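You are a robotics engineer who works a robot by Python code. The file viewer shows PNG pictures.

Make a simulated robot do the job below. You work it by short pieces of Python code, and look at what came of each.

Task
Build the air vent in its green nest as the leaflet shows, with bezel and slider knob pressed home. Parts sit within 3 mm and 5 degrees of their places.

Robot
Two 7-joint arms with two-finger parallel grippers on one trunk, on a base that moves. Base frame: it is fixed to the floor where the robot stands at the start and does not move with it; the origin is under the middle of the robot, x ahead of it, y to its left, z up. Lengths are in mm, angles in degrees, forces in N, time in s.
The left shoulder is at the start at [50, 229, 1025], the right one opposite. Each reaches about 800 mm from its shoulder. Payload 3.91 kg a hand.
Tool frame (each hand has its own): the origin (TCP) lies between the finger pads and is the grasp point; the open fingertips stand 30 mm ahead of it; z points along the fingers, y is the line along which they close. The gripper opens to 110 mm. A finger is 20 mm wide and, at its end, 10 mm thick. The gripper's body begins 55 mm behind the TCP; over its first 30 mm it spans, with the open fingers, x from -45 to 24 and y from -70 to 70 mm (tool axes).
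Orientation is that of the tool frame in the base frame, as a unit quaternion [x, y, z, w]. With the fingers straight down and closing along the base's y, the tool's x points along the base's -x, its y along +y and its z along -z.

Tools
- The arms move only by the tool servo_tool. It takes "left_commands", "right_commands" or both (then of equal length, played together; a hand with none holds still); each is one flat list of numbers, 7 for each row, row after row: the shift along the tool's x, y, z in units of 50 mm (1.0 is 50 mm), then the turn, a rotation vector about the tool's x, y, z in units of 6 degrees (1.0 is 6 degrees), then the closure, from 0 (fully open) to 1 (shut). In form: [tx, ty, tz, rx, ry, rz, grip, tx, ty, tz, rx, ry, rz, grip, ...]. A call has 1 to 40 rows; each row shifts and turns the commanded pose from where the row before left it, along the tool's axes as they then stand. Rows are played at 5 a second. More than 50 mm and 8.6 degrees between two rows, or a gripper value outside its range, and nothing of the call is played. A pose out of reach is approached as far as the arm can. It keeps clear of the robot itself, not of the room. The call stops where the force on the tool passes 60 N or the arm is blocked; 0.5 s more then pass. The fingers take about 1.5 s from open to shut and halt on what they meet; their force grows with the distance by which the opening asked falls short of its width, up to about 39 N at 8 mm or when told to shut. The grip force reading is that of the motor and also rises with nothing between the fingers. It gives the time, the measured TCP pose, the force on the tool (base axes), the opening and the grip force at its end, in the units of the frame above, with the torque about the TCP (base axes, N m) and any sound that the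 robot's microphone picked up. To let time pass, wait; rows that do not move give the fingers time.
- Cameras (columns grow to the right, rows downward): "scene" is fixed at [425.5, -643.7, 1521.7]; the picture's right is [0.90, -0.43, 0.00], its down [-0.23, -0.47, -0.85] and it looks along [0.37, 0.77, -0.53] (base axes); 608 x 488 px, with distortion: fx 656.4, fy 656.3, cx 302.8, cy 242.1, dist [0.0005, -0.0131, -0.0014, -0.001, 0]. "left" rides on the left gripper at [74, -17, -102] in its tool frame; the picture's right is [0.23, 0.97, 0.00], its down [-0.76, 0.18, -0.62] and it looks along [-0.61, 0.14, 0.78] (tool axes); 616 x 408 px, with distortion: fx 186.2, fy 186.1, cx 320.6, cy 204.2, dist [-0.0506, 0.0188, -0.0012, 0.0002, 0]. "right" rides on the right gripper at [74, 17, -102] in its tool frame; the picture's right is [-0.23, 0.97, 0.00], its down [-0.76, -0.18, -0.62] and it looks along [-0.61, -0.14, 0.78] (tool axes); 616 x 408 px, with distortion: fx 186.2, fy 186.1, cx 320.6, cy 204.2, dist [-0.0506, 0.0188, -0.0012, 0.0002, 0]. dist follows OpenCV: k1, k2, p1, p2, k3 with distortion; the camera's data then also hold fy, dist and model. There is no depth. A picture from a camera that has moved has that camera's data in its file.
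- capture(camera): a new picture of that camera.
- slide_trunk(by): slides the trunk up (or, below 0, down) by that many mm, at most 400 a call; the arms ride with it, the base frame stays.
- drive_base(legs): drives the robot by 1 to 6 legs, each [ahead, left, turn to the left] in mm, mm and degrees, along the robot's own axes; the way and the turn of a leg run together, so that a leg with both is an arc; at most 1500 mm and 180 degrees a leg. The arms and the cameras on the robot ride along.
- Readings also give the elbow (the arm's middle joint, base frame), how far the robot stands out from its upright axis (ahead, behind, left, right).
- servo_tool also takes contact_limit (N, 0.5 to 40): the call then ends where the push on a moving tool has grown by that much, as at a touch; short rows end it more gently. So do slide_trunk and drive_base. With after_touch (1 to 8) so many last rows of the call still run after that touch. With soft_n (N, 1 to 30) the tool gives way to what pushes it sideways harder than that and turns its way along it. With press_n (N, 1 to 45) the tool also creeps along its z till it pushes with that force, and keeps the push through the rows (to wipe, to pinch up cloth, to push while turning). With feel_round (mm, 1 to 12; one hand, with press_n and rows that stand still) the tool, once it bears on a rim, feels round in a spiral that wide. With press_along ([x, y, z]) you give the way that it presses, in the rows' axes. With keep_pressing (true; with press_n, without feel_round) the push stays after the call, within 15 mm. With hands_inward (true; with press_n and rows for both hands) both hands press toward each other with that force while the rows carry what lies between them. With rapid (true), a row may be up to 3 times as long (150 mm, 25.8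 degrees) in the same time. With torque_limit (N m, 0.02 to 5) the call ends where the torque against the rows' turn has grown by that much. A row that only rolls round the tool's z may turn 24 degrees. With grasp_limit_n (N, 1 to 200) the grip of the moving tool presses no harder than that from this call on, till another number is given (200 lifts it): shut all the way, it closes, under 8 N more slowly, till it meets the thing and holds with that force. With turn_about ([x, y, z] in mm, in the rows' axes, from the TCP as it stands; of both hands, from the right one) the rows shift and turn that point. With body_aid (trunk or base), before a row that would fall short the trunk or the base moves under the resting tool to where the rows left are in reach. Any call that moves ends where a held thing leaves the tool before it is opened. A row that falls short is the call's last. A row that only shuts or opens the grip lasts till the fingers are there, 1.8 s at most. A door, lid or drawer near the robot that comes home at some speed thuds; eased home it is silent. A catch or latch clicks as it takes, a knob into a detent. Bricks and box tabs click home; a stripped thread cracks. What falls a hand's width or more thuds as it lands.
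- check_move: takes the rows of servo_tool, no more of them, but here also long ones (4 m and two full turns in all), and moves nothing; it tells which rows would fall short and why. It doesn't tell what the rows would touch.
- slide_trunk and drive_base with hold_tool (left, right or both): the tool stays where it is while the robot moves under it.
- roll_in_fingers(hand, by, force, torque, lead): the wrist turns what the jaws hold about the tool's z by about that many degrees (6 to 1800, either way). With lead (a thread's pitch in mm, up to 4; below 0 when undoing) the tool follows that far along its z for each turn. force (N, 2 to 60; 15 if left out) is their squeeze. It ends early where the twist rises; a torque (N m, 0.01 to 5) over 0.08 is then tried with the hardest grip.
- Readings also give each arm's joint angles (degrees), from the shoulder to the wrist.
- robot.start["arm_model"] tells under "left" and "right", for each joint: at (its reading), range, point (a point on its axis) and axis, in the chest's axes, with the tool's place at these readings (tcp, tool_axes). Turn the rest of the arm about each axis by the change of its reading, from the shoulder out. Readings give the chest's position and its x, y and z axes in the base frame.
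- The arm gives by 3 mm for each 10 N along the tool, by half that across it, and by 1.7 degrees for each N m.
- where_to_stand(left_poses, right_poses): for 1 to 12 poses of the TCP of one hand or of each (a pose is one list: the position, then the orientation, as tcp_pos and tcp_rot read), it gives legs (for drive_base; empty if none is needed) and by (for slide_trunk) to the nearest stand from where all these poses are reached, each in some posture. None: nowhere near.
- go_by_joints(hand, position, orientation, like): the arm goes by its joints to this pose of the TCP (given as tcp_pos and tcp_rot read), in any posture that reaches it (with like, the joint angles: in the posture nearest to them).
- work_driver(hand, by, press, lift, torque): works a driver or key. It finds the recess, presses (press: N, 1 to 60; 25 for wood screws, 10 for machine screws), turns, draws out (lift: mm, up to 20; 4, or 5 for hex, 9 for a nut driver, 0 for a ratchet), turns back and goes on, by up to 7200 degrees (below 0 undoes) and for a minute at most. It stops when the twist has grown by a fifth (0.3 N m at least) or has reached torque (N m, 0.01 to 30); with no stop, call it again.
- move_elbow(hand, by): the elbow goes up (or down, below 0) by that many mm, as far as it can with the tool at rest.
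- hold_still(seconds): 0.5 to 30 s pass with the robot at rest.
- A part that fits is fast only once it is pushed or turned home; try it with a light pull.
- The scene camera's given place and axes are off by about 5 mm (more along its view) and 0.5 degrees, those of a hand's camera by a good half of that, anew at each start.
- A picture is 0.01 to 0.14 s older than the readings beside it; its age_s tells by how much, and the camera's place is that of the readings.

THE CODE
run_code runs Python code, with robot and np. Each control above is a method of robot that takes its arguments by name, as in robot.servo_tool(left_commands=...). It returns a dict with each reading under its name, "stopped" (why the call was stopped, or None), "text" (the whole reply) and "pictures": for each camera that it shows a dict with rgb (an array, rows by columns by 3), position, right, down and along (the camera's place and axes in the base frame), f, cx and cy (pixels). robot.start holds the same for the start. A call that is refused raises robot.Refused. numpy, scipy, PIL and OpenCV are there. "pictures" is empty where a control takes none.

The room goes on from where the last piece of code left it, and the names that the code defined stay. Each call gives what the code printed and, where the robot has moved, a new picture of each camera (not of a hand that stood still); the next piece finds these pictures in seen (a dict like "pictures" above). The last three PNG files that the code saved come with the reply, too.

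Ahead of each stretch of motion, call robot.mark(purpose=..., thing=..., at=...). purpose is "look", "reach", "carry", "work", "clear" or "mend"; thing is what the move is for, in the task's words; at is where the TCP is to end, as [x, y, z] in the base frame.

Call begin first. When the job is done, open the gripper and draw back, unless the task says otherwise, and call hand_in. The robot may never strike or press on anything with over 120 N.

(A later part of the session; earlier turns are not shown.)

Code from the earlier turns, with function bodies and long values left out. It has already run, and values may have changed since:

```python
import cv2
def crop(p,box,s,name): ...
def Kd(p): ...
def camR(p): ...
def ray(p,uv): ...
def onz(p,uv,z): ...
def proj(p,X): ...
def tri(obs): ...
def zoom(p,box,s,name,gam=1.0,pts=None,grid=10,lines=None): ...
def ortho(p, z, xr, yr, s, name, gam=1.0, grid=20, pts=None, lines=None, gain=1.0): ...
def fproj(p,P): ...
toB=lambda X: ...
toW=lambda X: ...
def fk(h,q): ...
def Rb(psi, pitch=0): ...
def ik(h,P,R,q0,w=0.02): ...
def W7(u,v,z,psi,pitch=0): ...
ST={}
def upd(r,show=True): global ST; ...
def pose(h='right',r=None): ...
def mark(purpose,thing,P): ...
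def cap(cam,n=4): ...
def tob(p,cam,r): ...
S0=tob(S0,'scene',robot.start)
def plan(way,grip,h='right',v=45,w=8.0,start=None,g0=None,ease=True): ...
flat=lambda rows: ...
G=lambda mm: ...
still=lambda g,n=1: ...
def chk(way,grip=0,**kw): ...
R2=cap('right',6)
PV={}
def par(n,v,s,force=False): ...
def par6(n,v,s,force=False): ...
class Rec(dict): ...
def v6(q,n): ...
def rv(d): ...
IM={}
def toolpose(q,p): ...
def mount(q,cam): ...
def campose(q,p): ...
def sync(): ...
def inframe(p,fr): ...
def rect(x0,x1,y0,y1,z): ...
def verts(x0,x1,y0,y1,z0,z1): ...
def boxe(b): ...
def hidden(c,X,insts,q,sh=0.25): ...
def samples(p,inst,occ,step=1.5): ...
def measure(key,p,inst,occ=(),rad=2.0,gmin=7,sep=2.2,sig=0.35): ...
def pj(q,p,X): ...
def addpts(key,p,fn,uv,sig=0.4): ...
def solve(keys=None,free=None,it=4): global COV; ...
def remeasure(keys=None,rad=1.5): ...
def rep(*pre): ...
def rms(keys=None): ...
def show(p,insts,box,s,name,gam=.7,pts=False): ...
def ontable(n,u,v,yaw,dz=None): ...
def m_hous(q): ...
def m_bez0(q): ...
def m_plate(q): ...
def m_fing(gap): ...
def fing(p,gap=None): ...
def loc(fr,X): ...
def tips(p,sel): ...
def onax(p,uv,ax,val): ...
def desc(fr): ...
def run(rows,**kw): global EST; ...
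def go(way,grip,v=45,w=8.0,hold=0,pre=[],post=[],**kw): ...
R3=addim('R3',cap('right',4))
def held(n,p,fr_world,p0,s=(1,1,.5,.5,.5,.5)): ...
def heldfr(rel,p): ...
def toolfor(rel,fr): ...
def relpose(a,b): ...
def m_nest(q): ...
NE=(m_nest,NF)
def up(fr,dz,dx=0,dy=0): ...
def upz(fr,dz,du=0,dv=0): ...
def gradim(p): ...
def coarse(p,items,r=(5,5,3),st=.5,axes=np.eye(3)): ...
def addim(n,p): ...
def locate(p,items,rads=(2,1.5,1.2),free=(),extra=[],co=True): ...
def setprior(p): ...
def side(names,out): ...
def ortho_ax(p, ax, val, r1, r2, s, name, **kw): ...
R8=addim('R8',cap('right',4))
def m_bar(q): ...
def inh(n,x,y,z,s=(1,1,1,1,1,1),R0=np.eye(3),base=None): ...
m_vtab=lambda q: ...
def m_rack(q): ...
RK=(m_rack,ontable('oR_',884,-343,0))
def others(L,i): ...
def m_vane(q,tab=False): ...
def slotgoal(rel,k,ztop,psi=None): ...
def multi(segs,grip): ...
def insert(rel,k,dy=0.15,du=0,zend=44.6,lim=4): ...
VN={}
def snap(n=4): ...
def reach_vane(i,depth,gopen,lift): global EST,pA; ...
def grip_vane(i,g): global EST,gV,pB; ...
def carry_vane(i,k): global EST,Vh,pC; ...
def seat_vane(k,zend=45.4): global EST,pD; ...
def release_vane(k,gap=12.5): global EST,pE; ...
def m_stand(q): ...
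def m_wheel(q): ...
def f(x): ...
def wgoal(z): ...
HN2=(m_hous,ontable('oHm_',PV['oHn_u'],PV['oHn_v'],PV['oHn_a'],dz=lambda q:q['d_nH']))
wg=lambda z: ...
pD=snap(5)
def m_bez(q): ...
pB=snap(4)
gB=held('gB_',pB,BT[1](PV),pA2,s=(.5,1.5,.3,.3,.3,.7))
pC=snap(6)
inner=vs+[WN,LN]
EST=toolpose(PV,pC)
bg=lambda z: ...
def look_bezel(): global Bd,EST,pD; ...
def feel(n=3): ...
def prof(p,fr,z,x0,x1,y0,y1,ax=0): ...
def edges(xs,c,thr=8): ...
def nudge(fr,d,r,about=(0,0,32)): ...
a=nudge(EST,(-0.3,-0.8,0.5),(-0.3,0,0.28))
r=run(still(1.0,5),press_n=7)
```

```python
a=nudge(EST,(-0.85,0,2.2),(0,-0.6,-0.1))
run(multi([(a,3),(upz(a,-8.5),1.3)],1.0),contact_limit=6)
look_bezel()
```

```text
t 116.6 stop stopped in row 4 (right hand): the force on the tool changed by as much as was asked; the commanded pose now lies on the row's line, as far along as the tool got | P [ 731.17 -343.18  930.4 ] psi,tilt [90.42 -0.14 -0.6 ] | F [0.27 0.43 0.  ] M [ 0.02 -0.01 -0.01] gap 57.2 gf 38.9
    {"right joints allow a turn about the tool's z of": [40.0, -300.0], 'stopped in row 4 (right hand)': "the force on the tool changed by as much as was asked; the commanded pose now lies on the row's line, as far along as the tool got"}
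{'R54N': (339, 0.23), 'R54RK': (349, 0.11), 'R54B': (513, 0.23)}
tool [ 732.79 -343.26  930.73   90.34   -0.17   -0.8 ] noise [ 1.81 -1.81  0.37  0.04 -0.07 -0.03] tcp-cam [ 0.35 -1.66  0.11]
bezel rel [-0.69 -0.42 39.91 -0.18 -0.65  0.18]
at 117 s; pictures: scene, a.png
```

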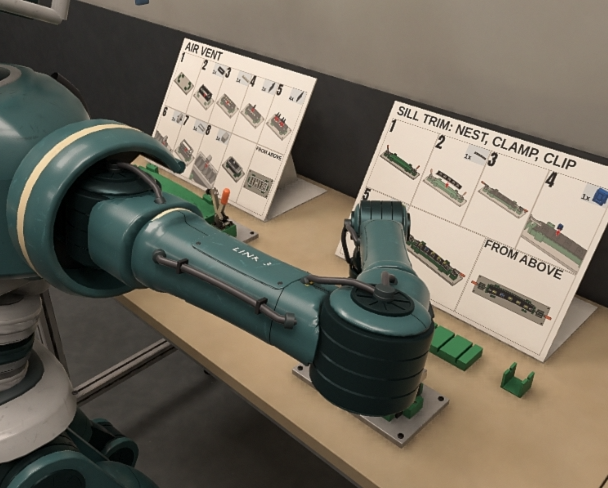

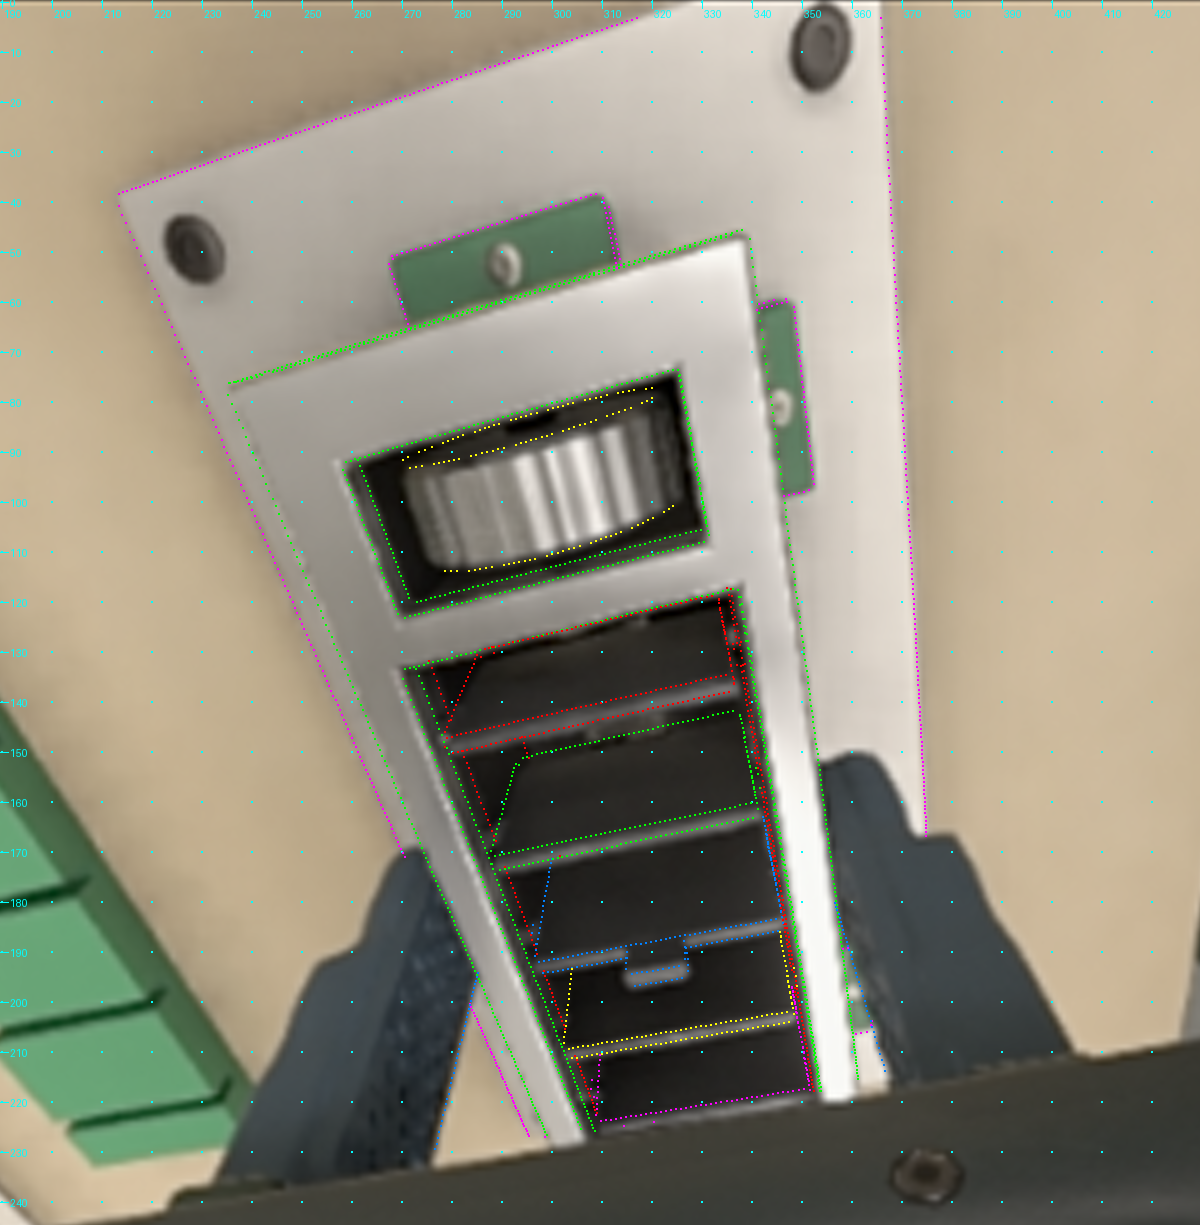

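```python
a=nudge(EST,(0.7,0.3,0),(0.1,0.2,-0.05))
r=run(multi([(a,.26)],1.0)+still(1.0,5),press_n=5)
look_bezel()
```

```text
t 118.5 stop None | P [ 732.75 -342.37  924.1 ] psi,tilt [90.16 -0.07 -0.51] | F [-0.52 -0.55  5.2 ] M [-0.04  0.12 -0.02] gap 57.2 gf 38.8
    {'left_mean force': [0.04, -0.05, -0.15], 'right_mean force': [0.06, -0.18, 4.1], "right joints allow a turn about the tool's z of": [40.0, -300.0], 'heard': 'snap'}
{'R55N': (333, 0.26), 'R55RK': (358, 0.09), 'R55B': (498, 0.26)}
tool [ 732.95 -343.28  924.14   90.35   -0.08   -0.55] noise [ 0.07 -0.26 -0.03 -0.01  0.03  0.05] tcp-cam [-0.25  0.64 -0.08]
bezel rel [-0.68 -0.5  33.32 -0.28 -0.39  0.19]
at 119 s; pictures: scene, right, a.png
```

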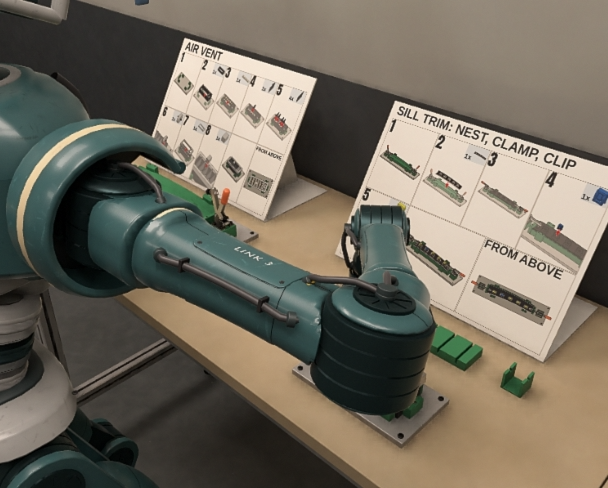

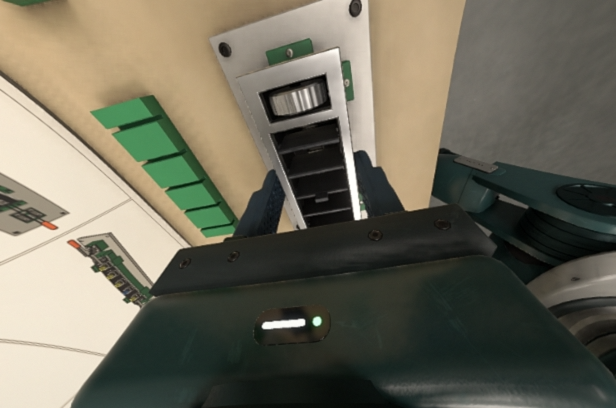

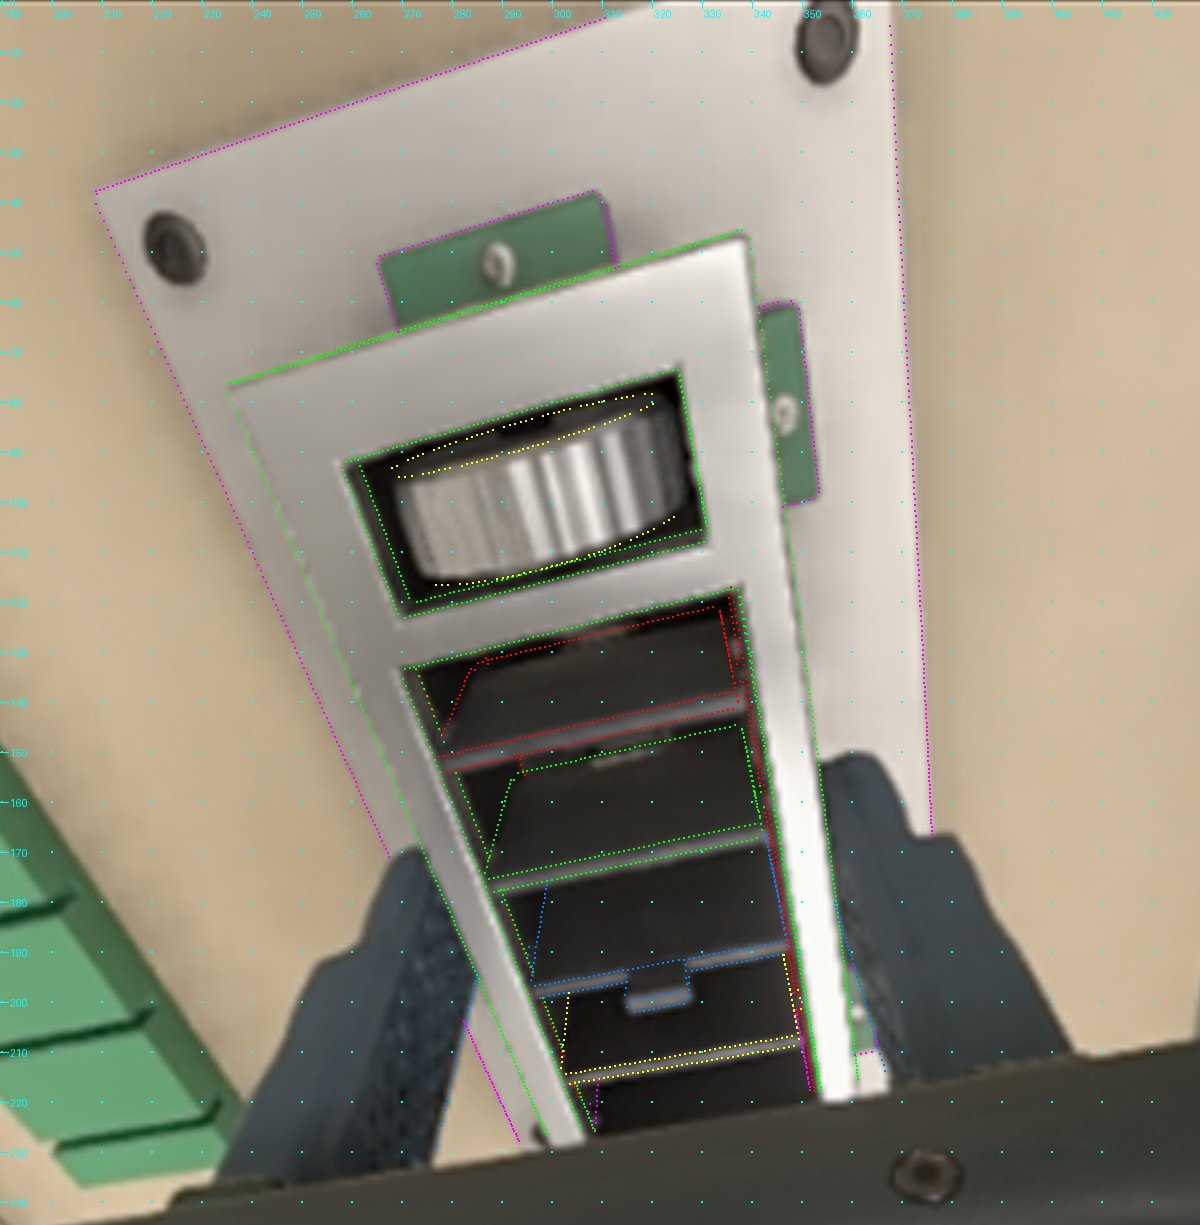

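```python
mark('work','bezel',EST[0])
a=nudge(EST,(0.1,0.1,0),(0.2,0.35,0))
r=run(multi([(a,1)],1.0)+still(1.0,6),press_n=25)
look_bezel(); pP=pD
```

```text
t 120.1 stop None | P [ 733.29 -342.36  923.9 ] psi,tilt [90.16 -0.07 -0.09] | F [-2.29 -2.46 25.  ] M [-0.14  0.31  0.  ] gap 57.2 gf 38.8
    {'left_mean force': [0.08, 0.23, 0.02], 'right_mean force': [-1.77, -2.94, 23.66], "right joints allow a turn about the tool's z of": [40.0, -300.0]}
{'R56N': (333, 0.24), 'R56RK': (358, 0.1), 'R56B': (462, 0.23)}
tool [ 733.52 -343.21  924.01   90.35   -0.08   -0.11] noise [ 0.47 -1.03 -0.53  0.   -0.03  0.02] tcp-cam [ 0.28 -0.16 -0.62]
bezel rel [-0.35 -0.43 33.19 -0.27  0.04  0.19]
at 120 s; pictures: scene, a.png
```

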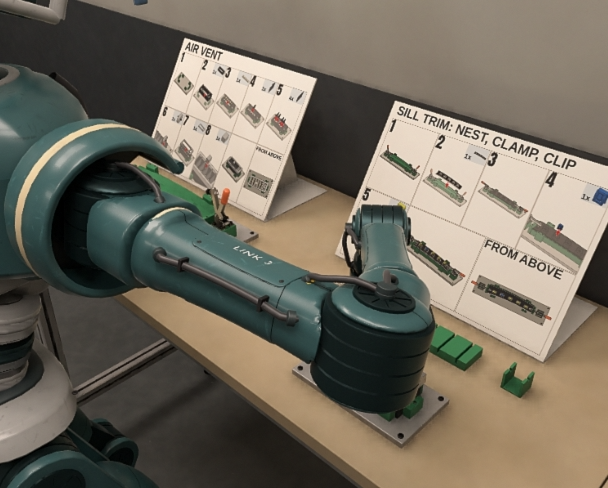

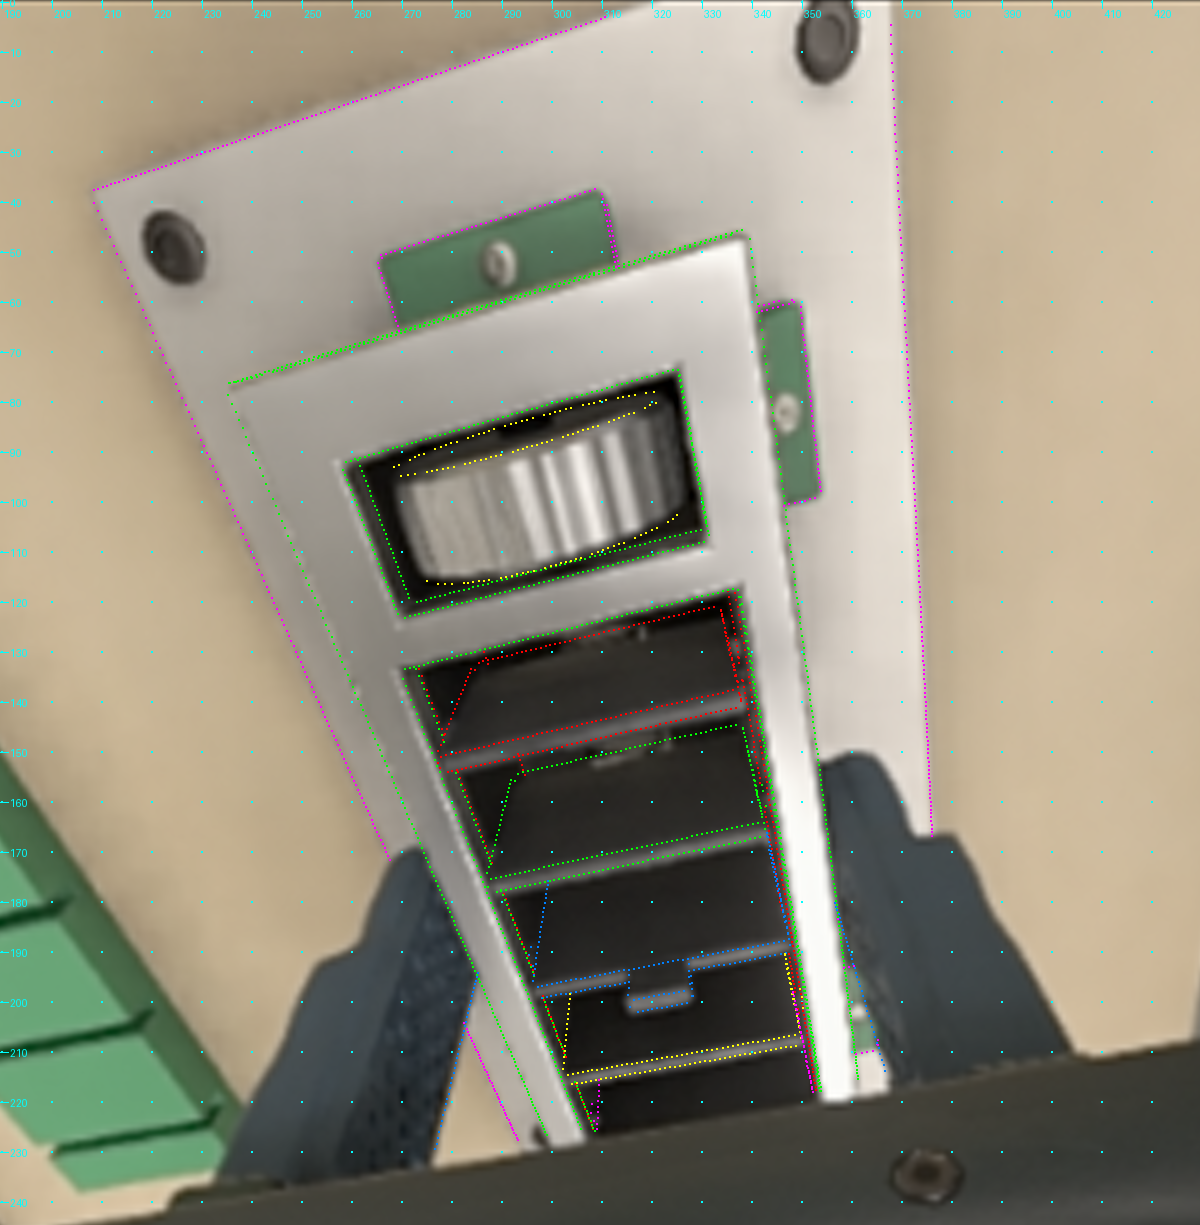

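```python
mark('work','bezel',upz(EST,3)[0])
r=run(multi([(upz(EST,3.2),1.7)],1.0)+still(1.0,3))
look_bezel()
zoom(pP,(250,60,370,230),6,'b.png',gam=.6);zoom(pD,(250,60,370,230),6,'c.png',gam=.6);side(['b.png','c.png'],'c.png')
```

```text
t 121.2 stop None | P [ 733.39 -344.1   924.6 ] psi,tilt [90.16 -0.07 -0.09] | F [-2.15 -0.91 15.8 ] M [-0.14  0.24 -0.02] gap 57.2 gf 39.0
    {'left_mean force': [0.01, -0.32, 0.11], 'right_mean force': [-1.22, -1.85, 16.61], "right joints allow a turn about the tool's z of": [40.0, -300.0]}
{'R57N': (333, 0.23), 'R57RK': (357, 0.1), 'R57B': (471, 0.24)}
tool [ 733.61 -343.26  924.09   90.34   -0.13   -0.08] noise [ 0.59 -1.16 -0.51  0.04 -0.01  0.02] tcp-cam [ 0.37 -1.93  0.06]
bezel rel [-0.28 -0.45 33.27 -0.22  0.07  0.18]
at 121 s; pictures: scene, a.png, c.png
```

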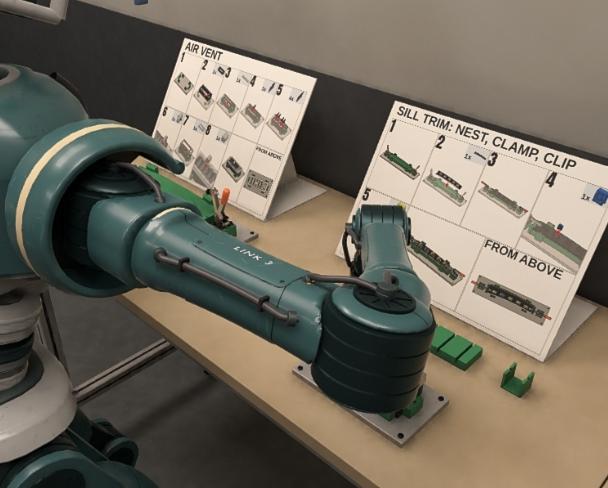

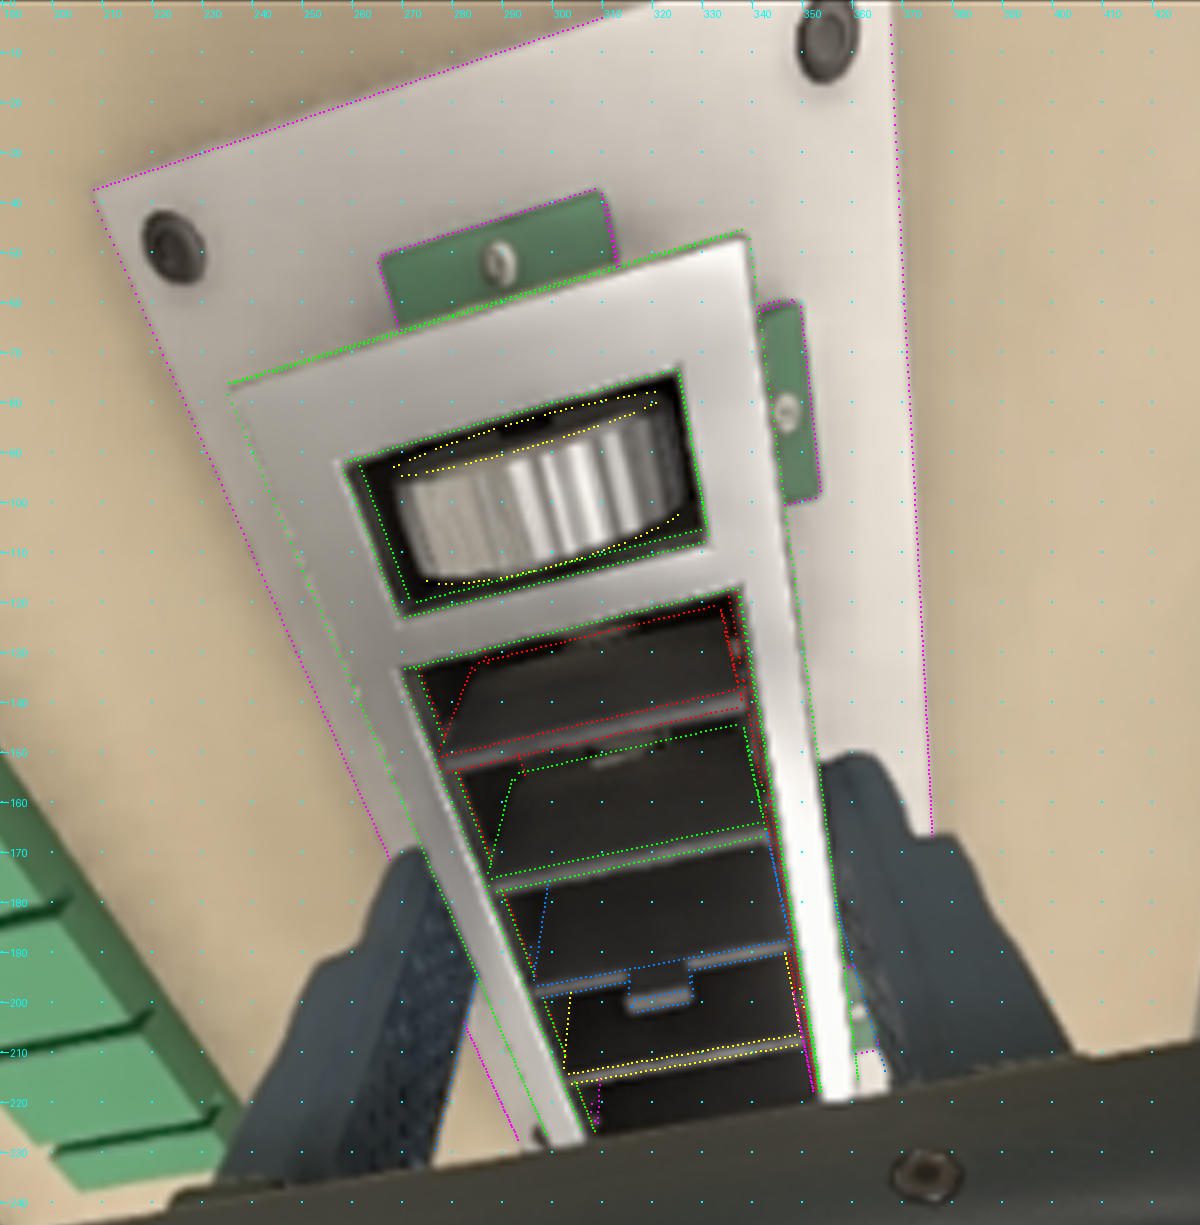

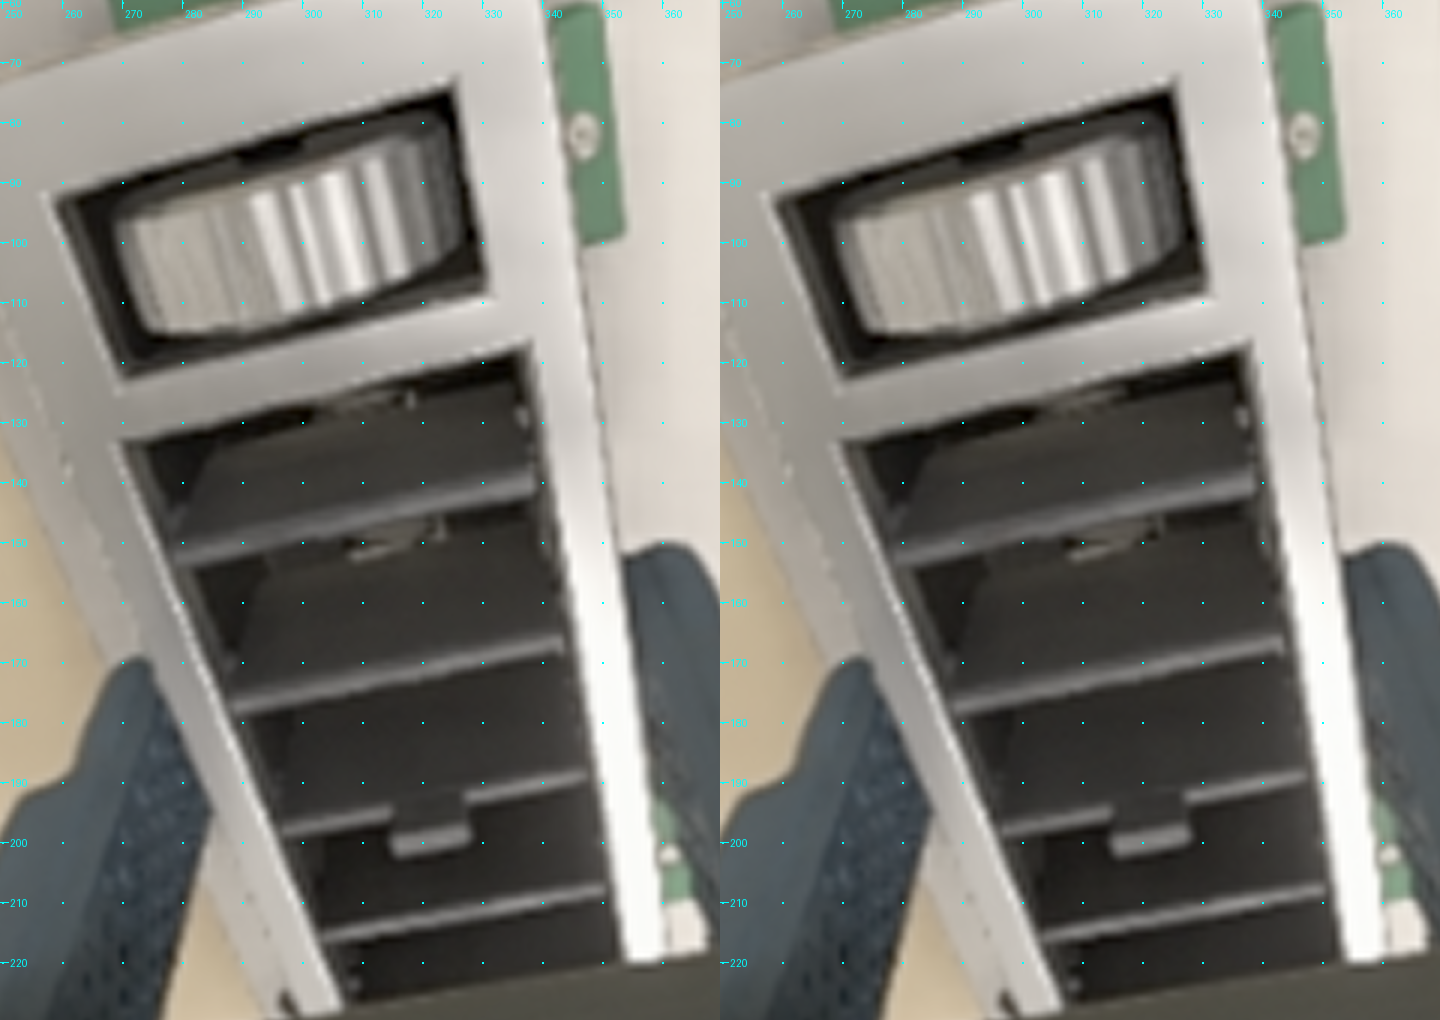

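```python
r=run(multi([(upz(EST,9.5,-.15,-.25),3.2)],1.0)+still(1.0,3))
look_bezel()
zoom(pP,(250,30,370,230),5.5,'b.png',gam=.6);zoom(pD,(250,30,370,230),5.5,'c.png',gam=.6);side(['b.png','c.png'],'c.png')
```

```text
t 122.6 stop None | P [ 733.41 -343.47  927.2 ] psi,tilt [90.26 -0.45 -0.25] | F [ 0.73 -0.05 -1.4 ] M [-0.   -0.01 -0.05] gap 57.2 gf 38.7
    {'left_mean force': [0.27, -0.09, -0.49], 'right_mean force': [-0.01, 0.01, -1.51], "right joints allow a turn about the tool's z of": [40.0, -300.0]}
{'R58N': (339, 0.2), 'R58RK': (356, 0.1), 'R58B': (463, 0.25)}
tool [ 733.47 -343.53  926.41   90.35   -0.43   -0.13] noise [ 0.72 -0.49  0.01  0.08 -0.01 -0.07] tcp-cam [ 0.76 -0.31  0.91]
bezel rel [-0.39 -0.55 35.59  0.07  0.02  0.19]
at 123 s; pictures: scene, a.png, c.png
```

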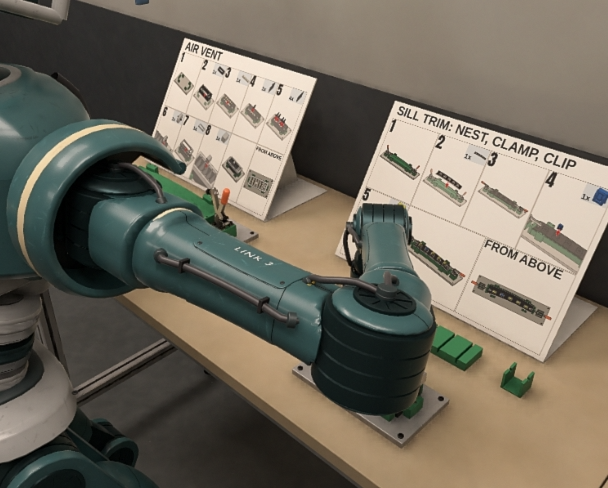

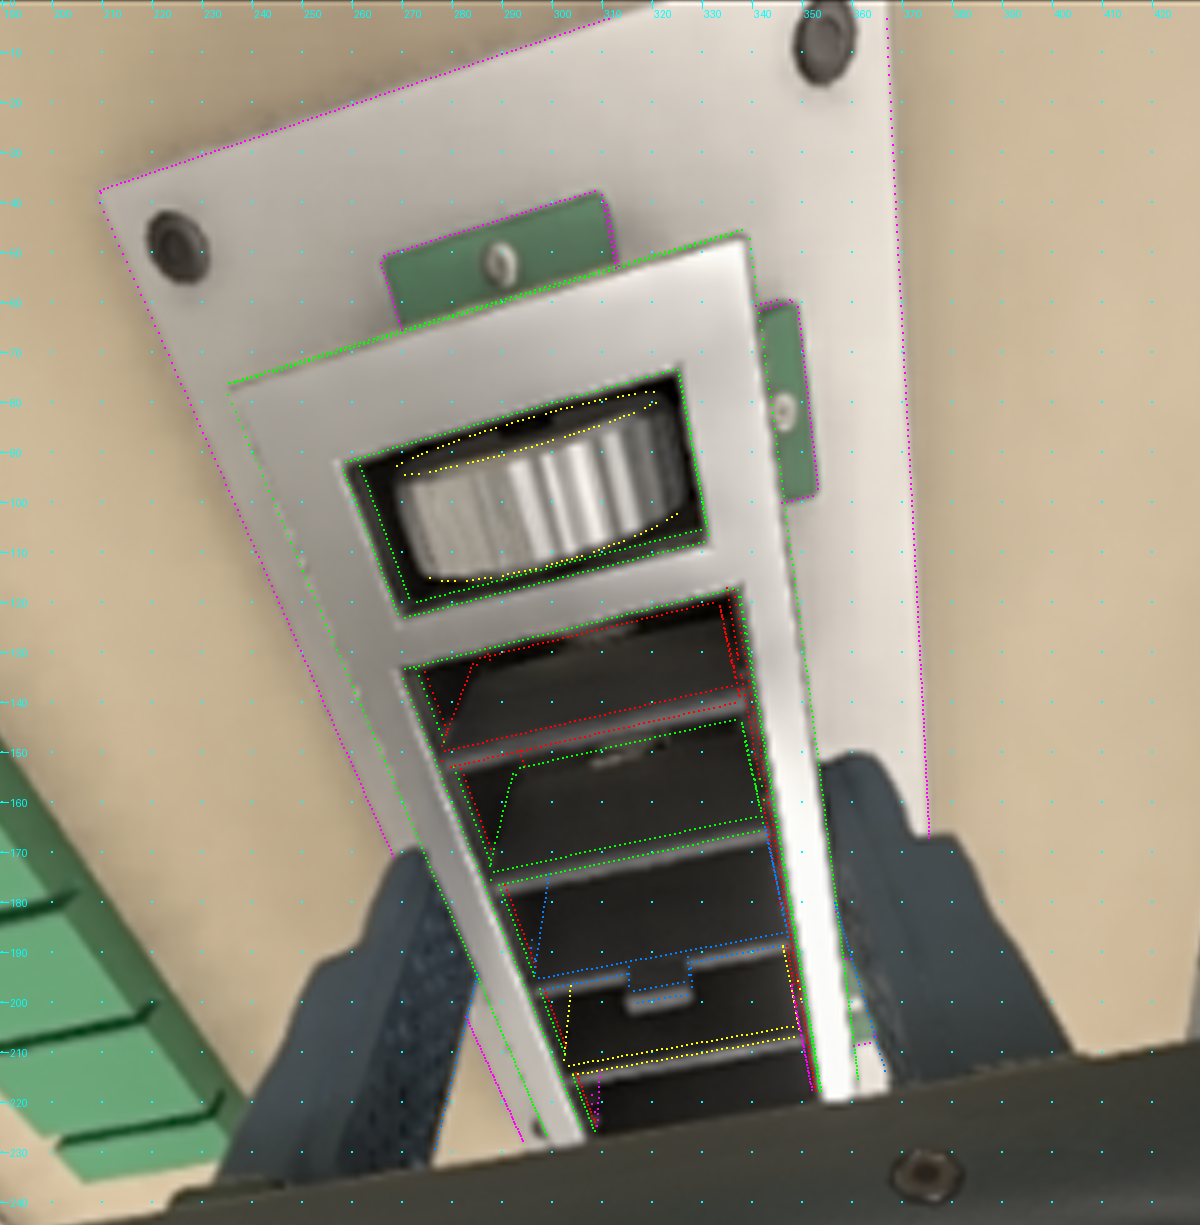

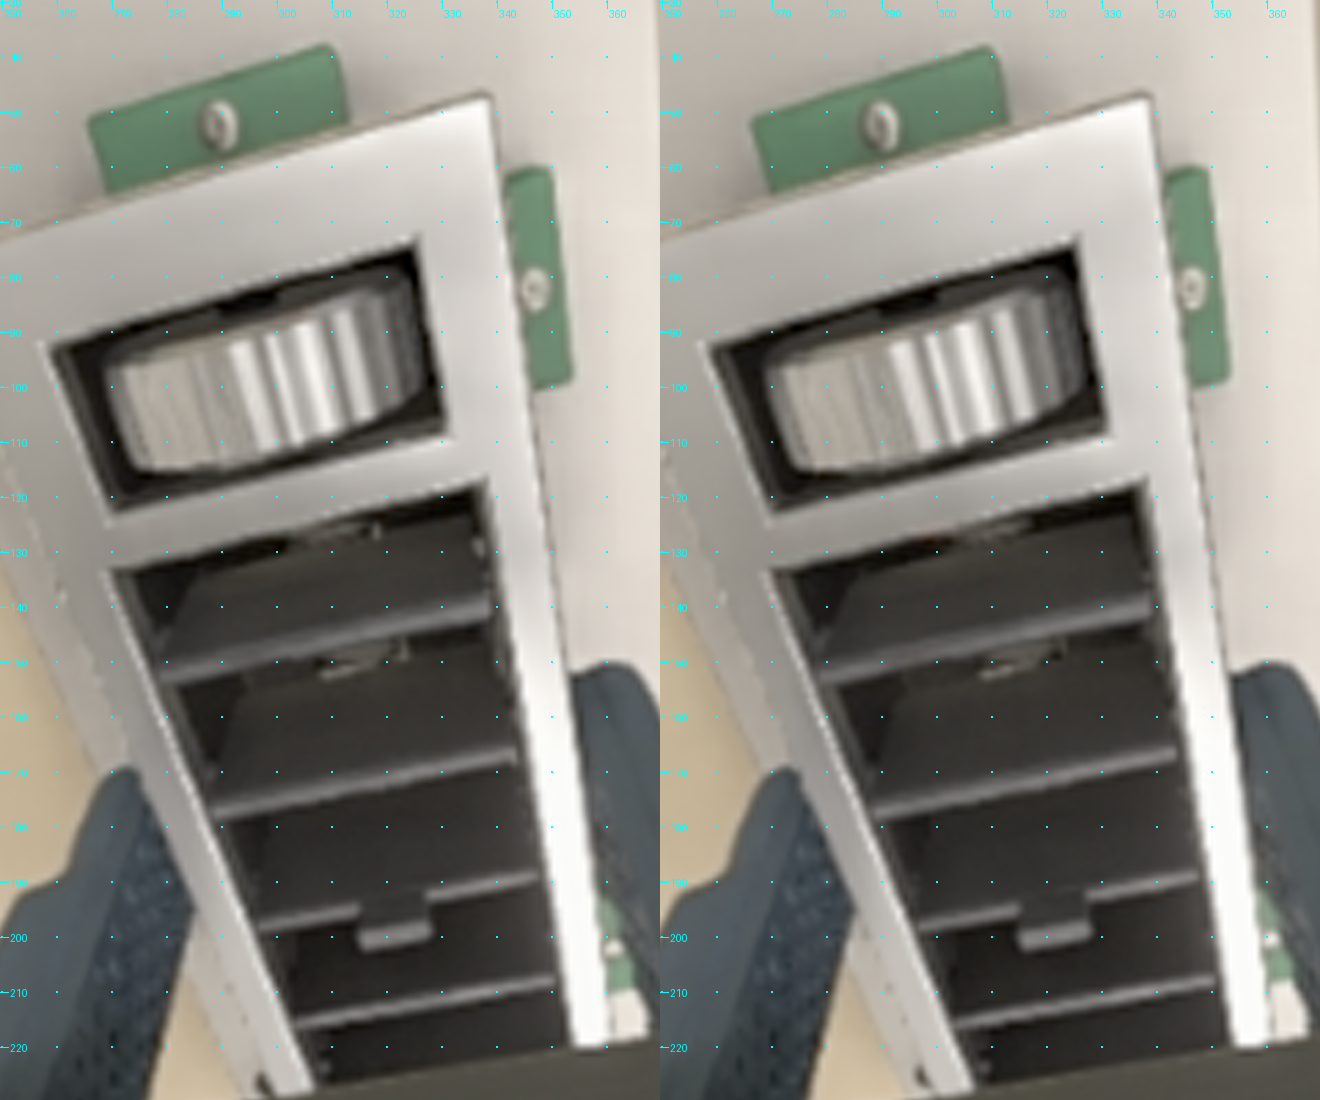

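```python
mark('work','bezel',upz(EST,-2.4)[0])
r=run(multi([(upz(EST,-3.8,.15,.15),1.3)],1.0)+still(1.0,2)); look_bezel()
assert toB(r['right_mean force'])[2]>-0.5
mark('clear','bezel',upz(EST,35)[0]); run(still(G(72)))
pE=snap(5); locate(pE,[('N',NE,[fing(pE),HN2,Bd]+inner),('RK',RK,[fing(pE),Bd])]); EST=toolpose(PV,pE)
for n,v,s in [('oW',17.5,1.5),('oL',12,1.5),('oH',12,1.5)]: par('d_'+n,v,s)
def m_knob(q): b=(-q['d_oW']/2,q['d_oW']/2,-q['d_oL']/2,q['d_oL']/2,0,q['d_oH']); return boxe(b),[b]
c=onz(S0,[[336.3,280.8],[341,283.5],[348.3,279.5],[343,276.8]],PV['zt']+12); print(c)
KT=(m_knob,ontable('oK_',*c.mean(0)[:2],0))
kv=[S0,R2,R3,R8,IM['R35'],IM['R30']]
def showk(ps,inst,name,r=22,s=7):
    ns=[]
    for i,p in enumerate(ps):
        P,R=inst[1](PV); u,v=fproj(p,P+R@[0,0,6])[0].astype(int); show(p,[inst],(u-r,v-r,u+r,v+r),s,f'k{i}.png',gam=1.2); ns.append(f'k{i}.png')
    side(ns,name)
showk(kv[:3],KT,'a.png',r=20,s=11);showk(kv[3:],KT,'b.png',r=30,s=7.5)
```

```text
t 123.7 stop None | P [ 733.38 -343.56  923.1 ] psi,tilt [90.16  0.03 -0.16] | F [0.76 1.21 2.8 ] M [-0.15  0.05  0.  ] gap 57.2 gf 38.6
    {'left_mean force': [-0.31, 0.2, -0.33], 'right_mean force': [0.12, 0.86, 2.34], "right joints allow a turn about the tool's z of": [40.0, -300.0]}
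{'R59N': (328, 0.27), 'R59RK': (359, 0.1), 'R59B': (467, 0.24)}
tool [ 733.66 -343.22  923.96   90.36   -0.15   -0.14] noise [ 0.59 -0.21  0.22  0.05  0.04  0.  ] tcp-cam [ 0.24 -0.46 -0.58]
bezel rel [-0.2  -0.4  33.14 -0.21  0.01  0.2 ]
t 124.5 stop None | P [ 732.06 -343.08  922.5 ] psi,tilt [90.16 -0.52 -0.34] | F [ 0.34 -0.23 -0.3 ] M [ 0.02 -0.01  0.01] gap 72.1 gf 0.0
    {'left_mean force': [-0.24, -0.14, 0.04], 'right_mean force': [-0.06, 0.28, 1.11], "right joints allow a turn about the tool's z of": [40.0, -300.0]}
{'R60N': (354, 0.23), 'R60RK': (338, 0.1)}
tool [ 733.2  -343.27  922.33   90.33   -0.45   -0.42] noise [ 0.67 -1.06 -0.28  0.01  0.05  0.  ] tcp-cam [-0.56 -0.86 -0.11]
[[ 886.84 -146.24  860.74]
 [ 886.52 -157.37  860.74]
 [ 904.4  -158.58  860.74]
 [ 904.09 -146.6   860.74]]
at 125 s; pictures: scene, right, a.png, b.png
```

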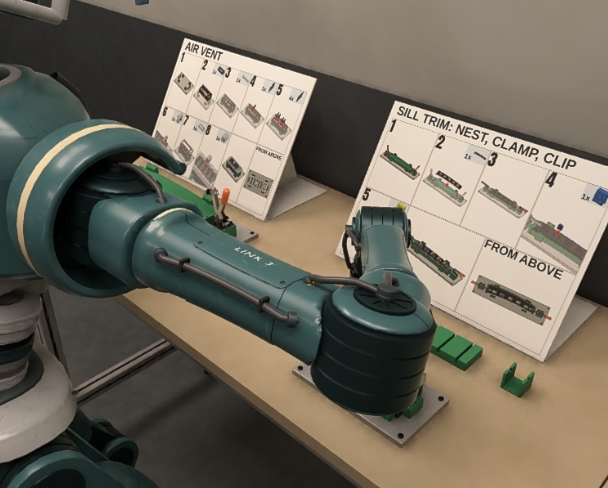

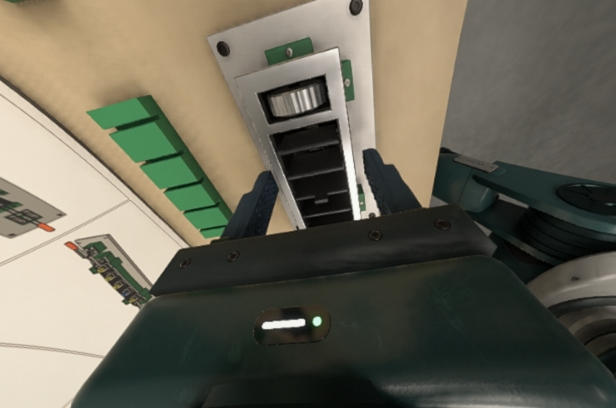

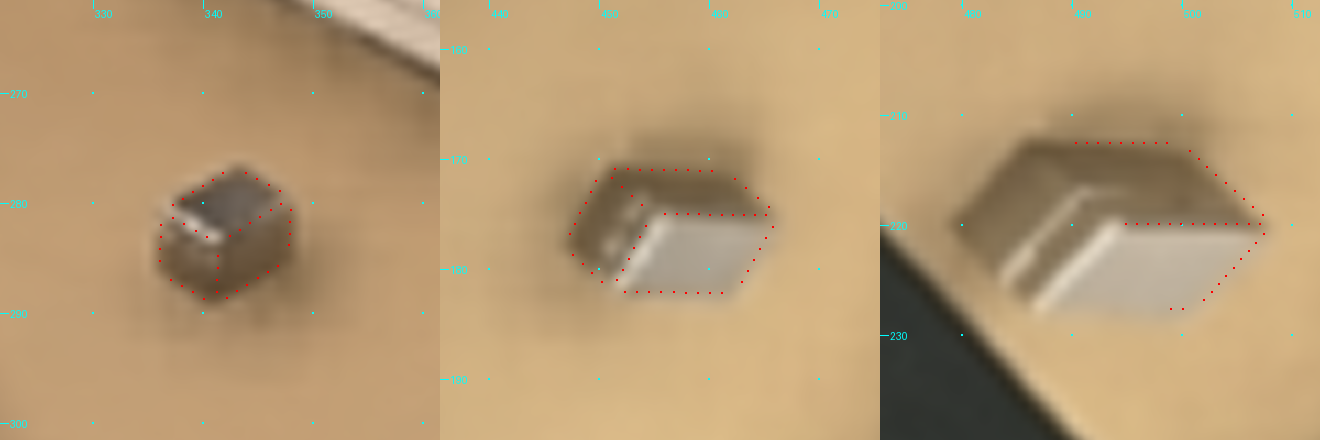

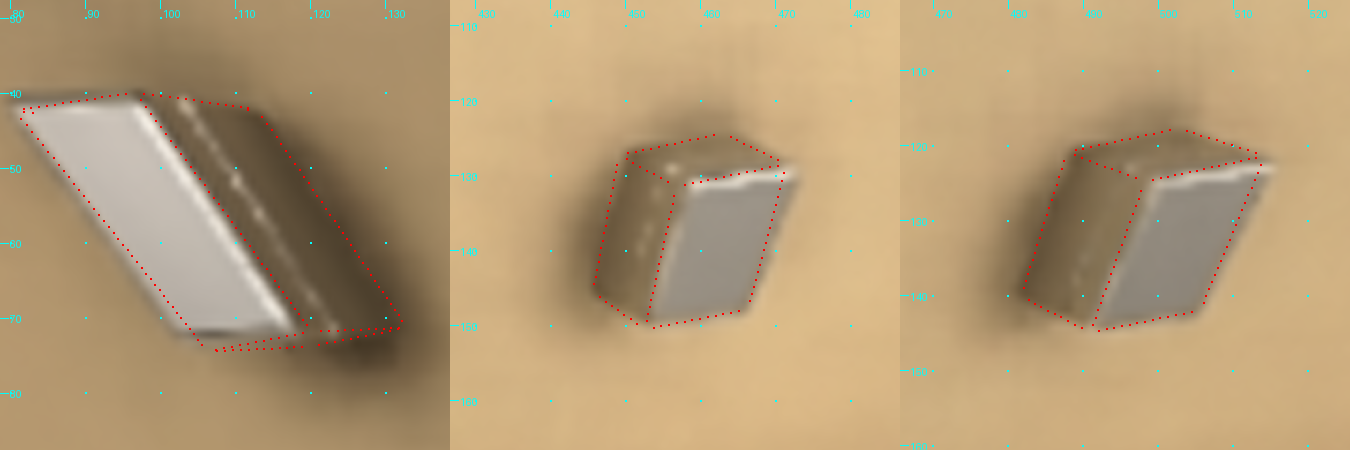

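```python
PV['oK_a']=-3
for rad in (1.8,1.3,1.2):
    for p in kv: measure(p['name']+'K',p,KT,[],rad=rad,sig=.5)
    solve([p['name']+'K' for p in kv],free=['oK_','d_o'],it=3)
rep('oK_','d_o')
g=(np.array([PV['oK_u'],PV['oK_v'],PV['zt']+4+30]),Rb(180+PV['oK_a'])); a=upz(EST,30); hov=upz(g,22)
rows=plan([a],G(72),start=EST,v=15)+plan([(a[0]+[14,20,22],Rb(100)),(g[0]+[-12,-15,60],Rb(170)),hov],G(28),start=a,v=36,g0=G(72))
end=(np.array([733.5,-330,940]),Rb(180))
c=robot.check_move(right_commands=flat(rows+plan([g,upz(g,60),upz(end,30),end],1,start=hov)))['text']; print(c); assert c.startswith('every')
mark('reach','slider knob',hov[0]); run(rows); print(ST['right_joint angles'])
pA=snap(6); SK=addim('SK',cap('scene',8))
locate(pA,[('K',KT,[fing(pA)]),('RK',RK,[fing(pA)]),('N',NE,[fing(pA),HN2])],free=['oK_']); EST=toolpose(PV,pA); print(EST[0]-hov[0]);rep('oK_')
show(pA,[KT,RK,NE,fing(pA)],(250,40,616,240),4,'a.png')
BN=(m_bez,lambda q:up(HN2[1](q),33)); show(SK,[HN2,BN,VN[0]],(310,320,435,425),10,'b.png',gam=.7)
```

```text
oK_ {'u': ((895.29), (0.05)), 'v': ((-152.22), (0.06)), 'a': ((-4.71), (0.51))}
d_o {'W': ((17.35), (0.1)), 'L': ((12.39), (0.12)), 'H': ((12.64), (0.08))}
every row is in reach
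t 128.1 stop None | P [ 895.11 -152.46  904.2 ] psi,tilt [175.09  -0.13   0.1 ] | F [-0.17 -0.47 -0.3 ] M [ 0.06 -0.02 -0.02] gap 28.3 gf 0.0
    {"right joints allow a turn about the tool's z of": [110.0, -230.0]}
[79.4, 38.2, -92.4, 92.4, -98.7, 81.6, 60.2]
{'R61K': (37, 0.22), 'R61RK': (536, 0.15), 'R61N': (231, 0.17)}
tool [ 895.3  -152.07  905.04  175.23   -0.16    0.01] noise [ 1.1   0.63  0.23  0.    0.09 -0.02] tcp-cam [ 0.75  0.26 -0.49]
[0.01 0.15 0.3 ]
oK_ {'u': ((896.06), (0.17)), 'v': ((-152.13), (0.23)), 'a': ((-5.43), (0.88))}
at 128 s; pictures: scene, right, a.png, b.png
```

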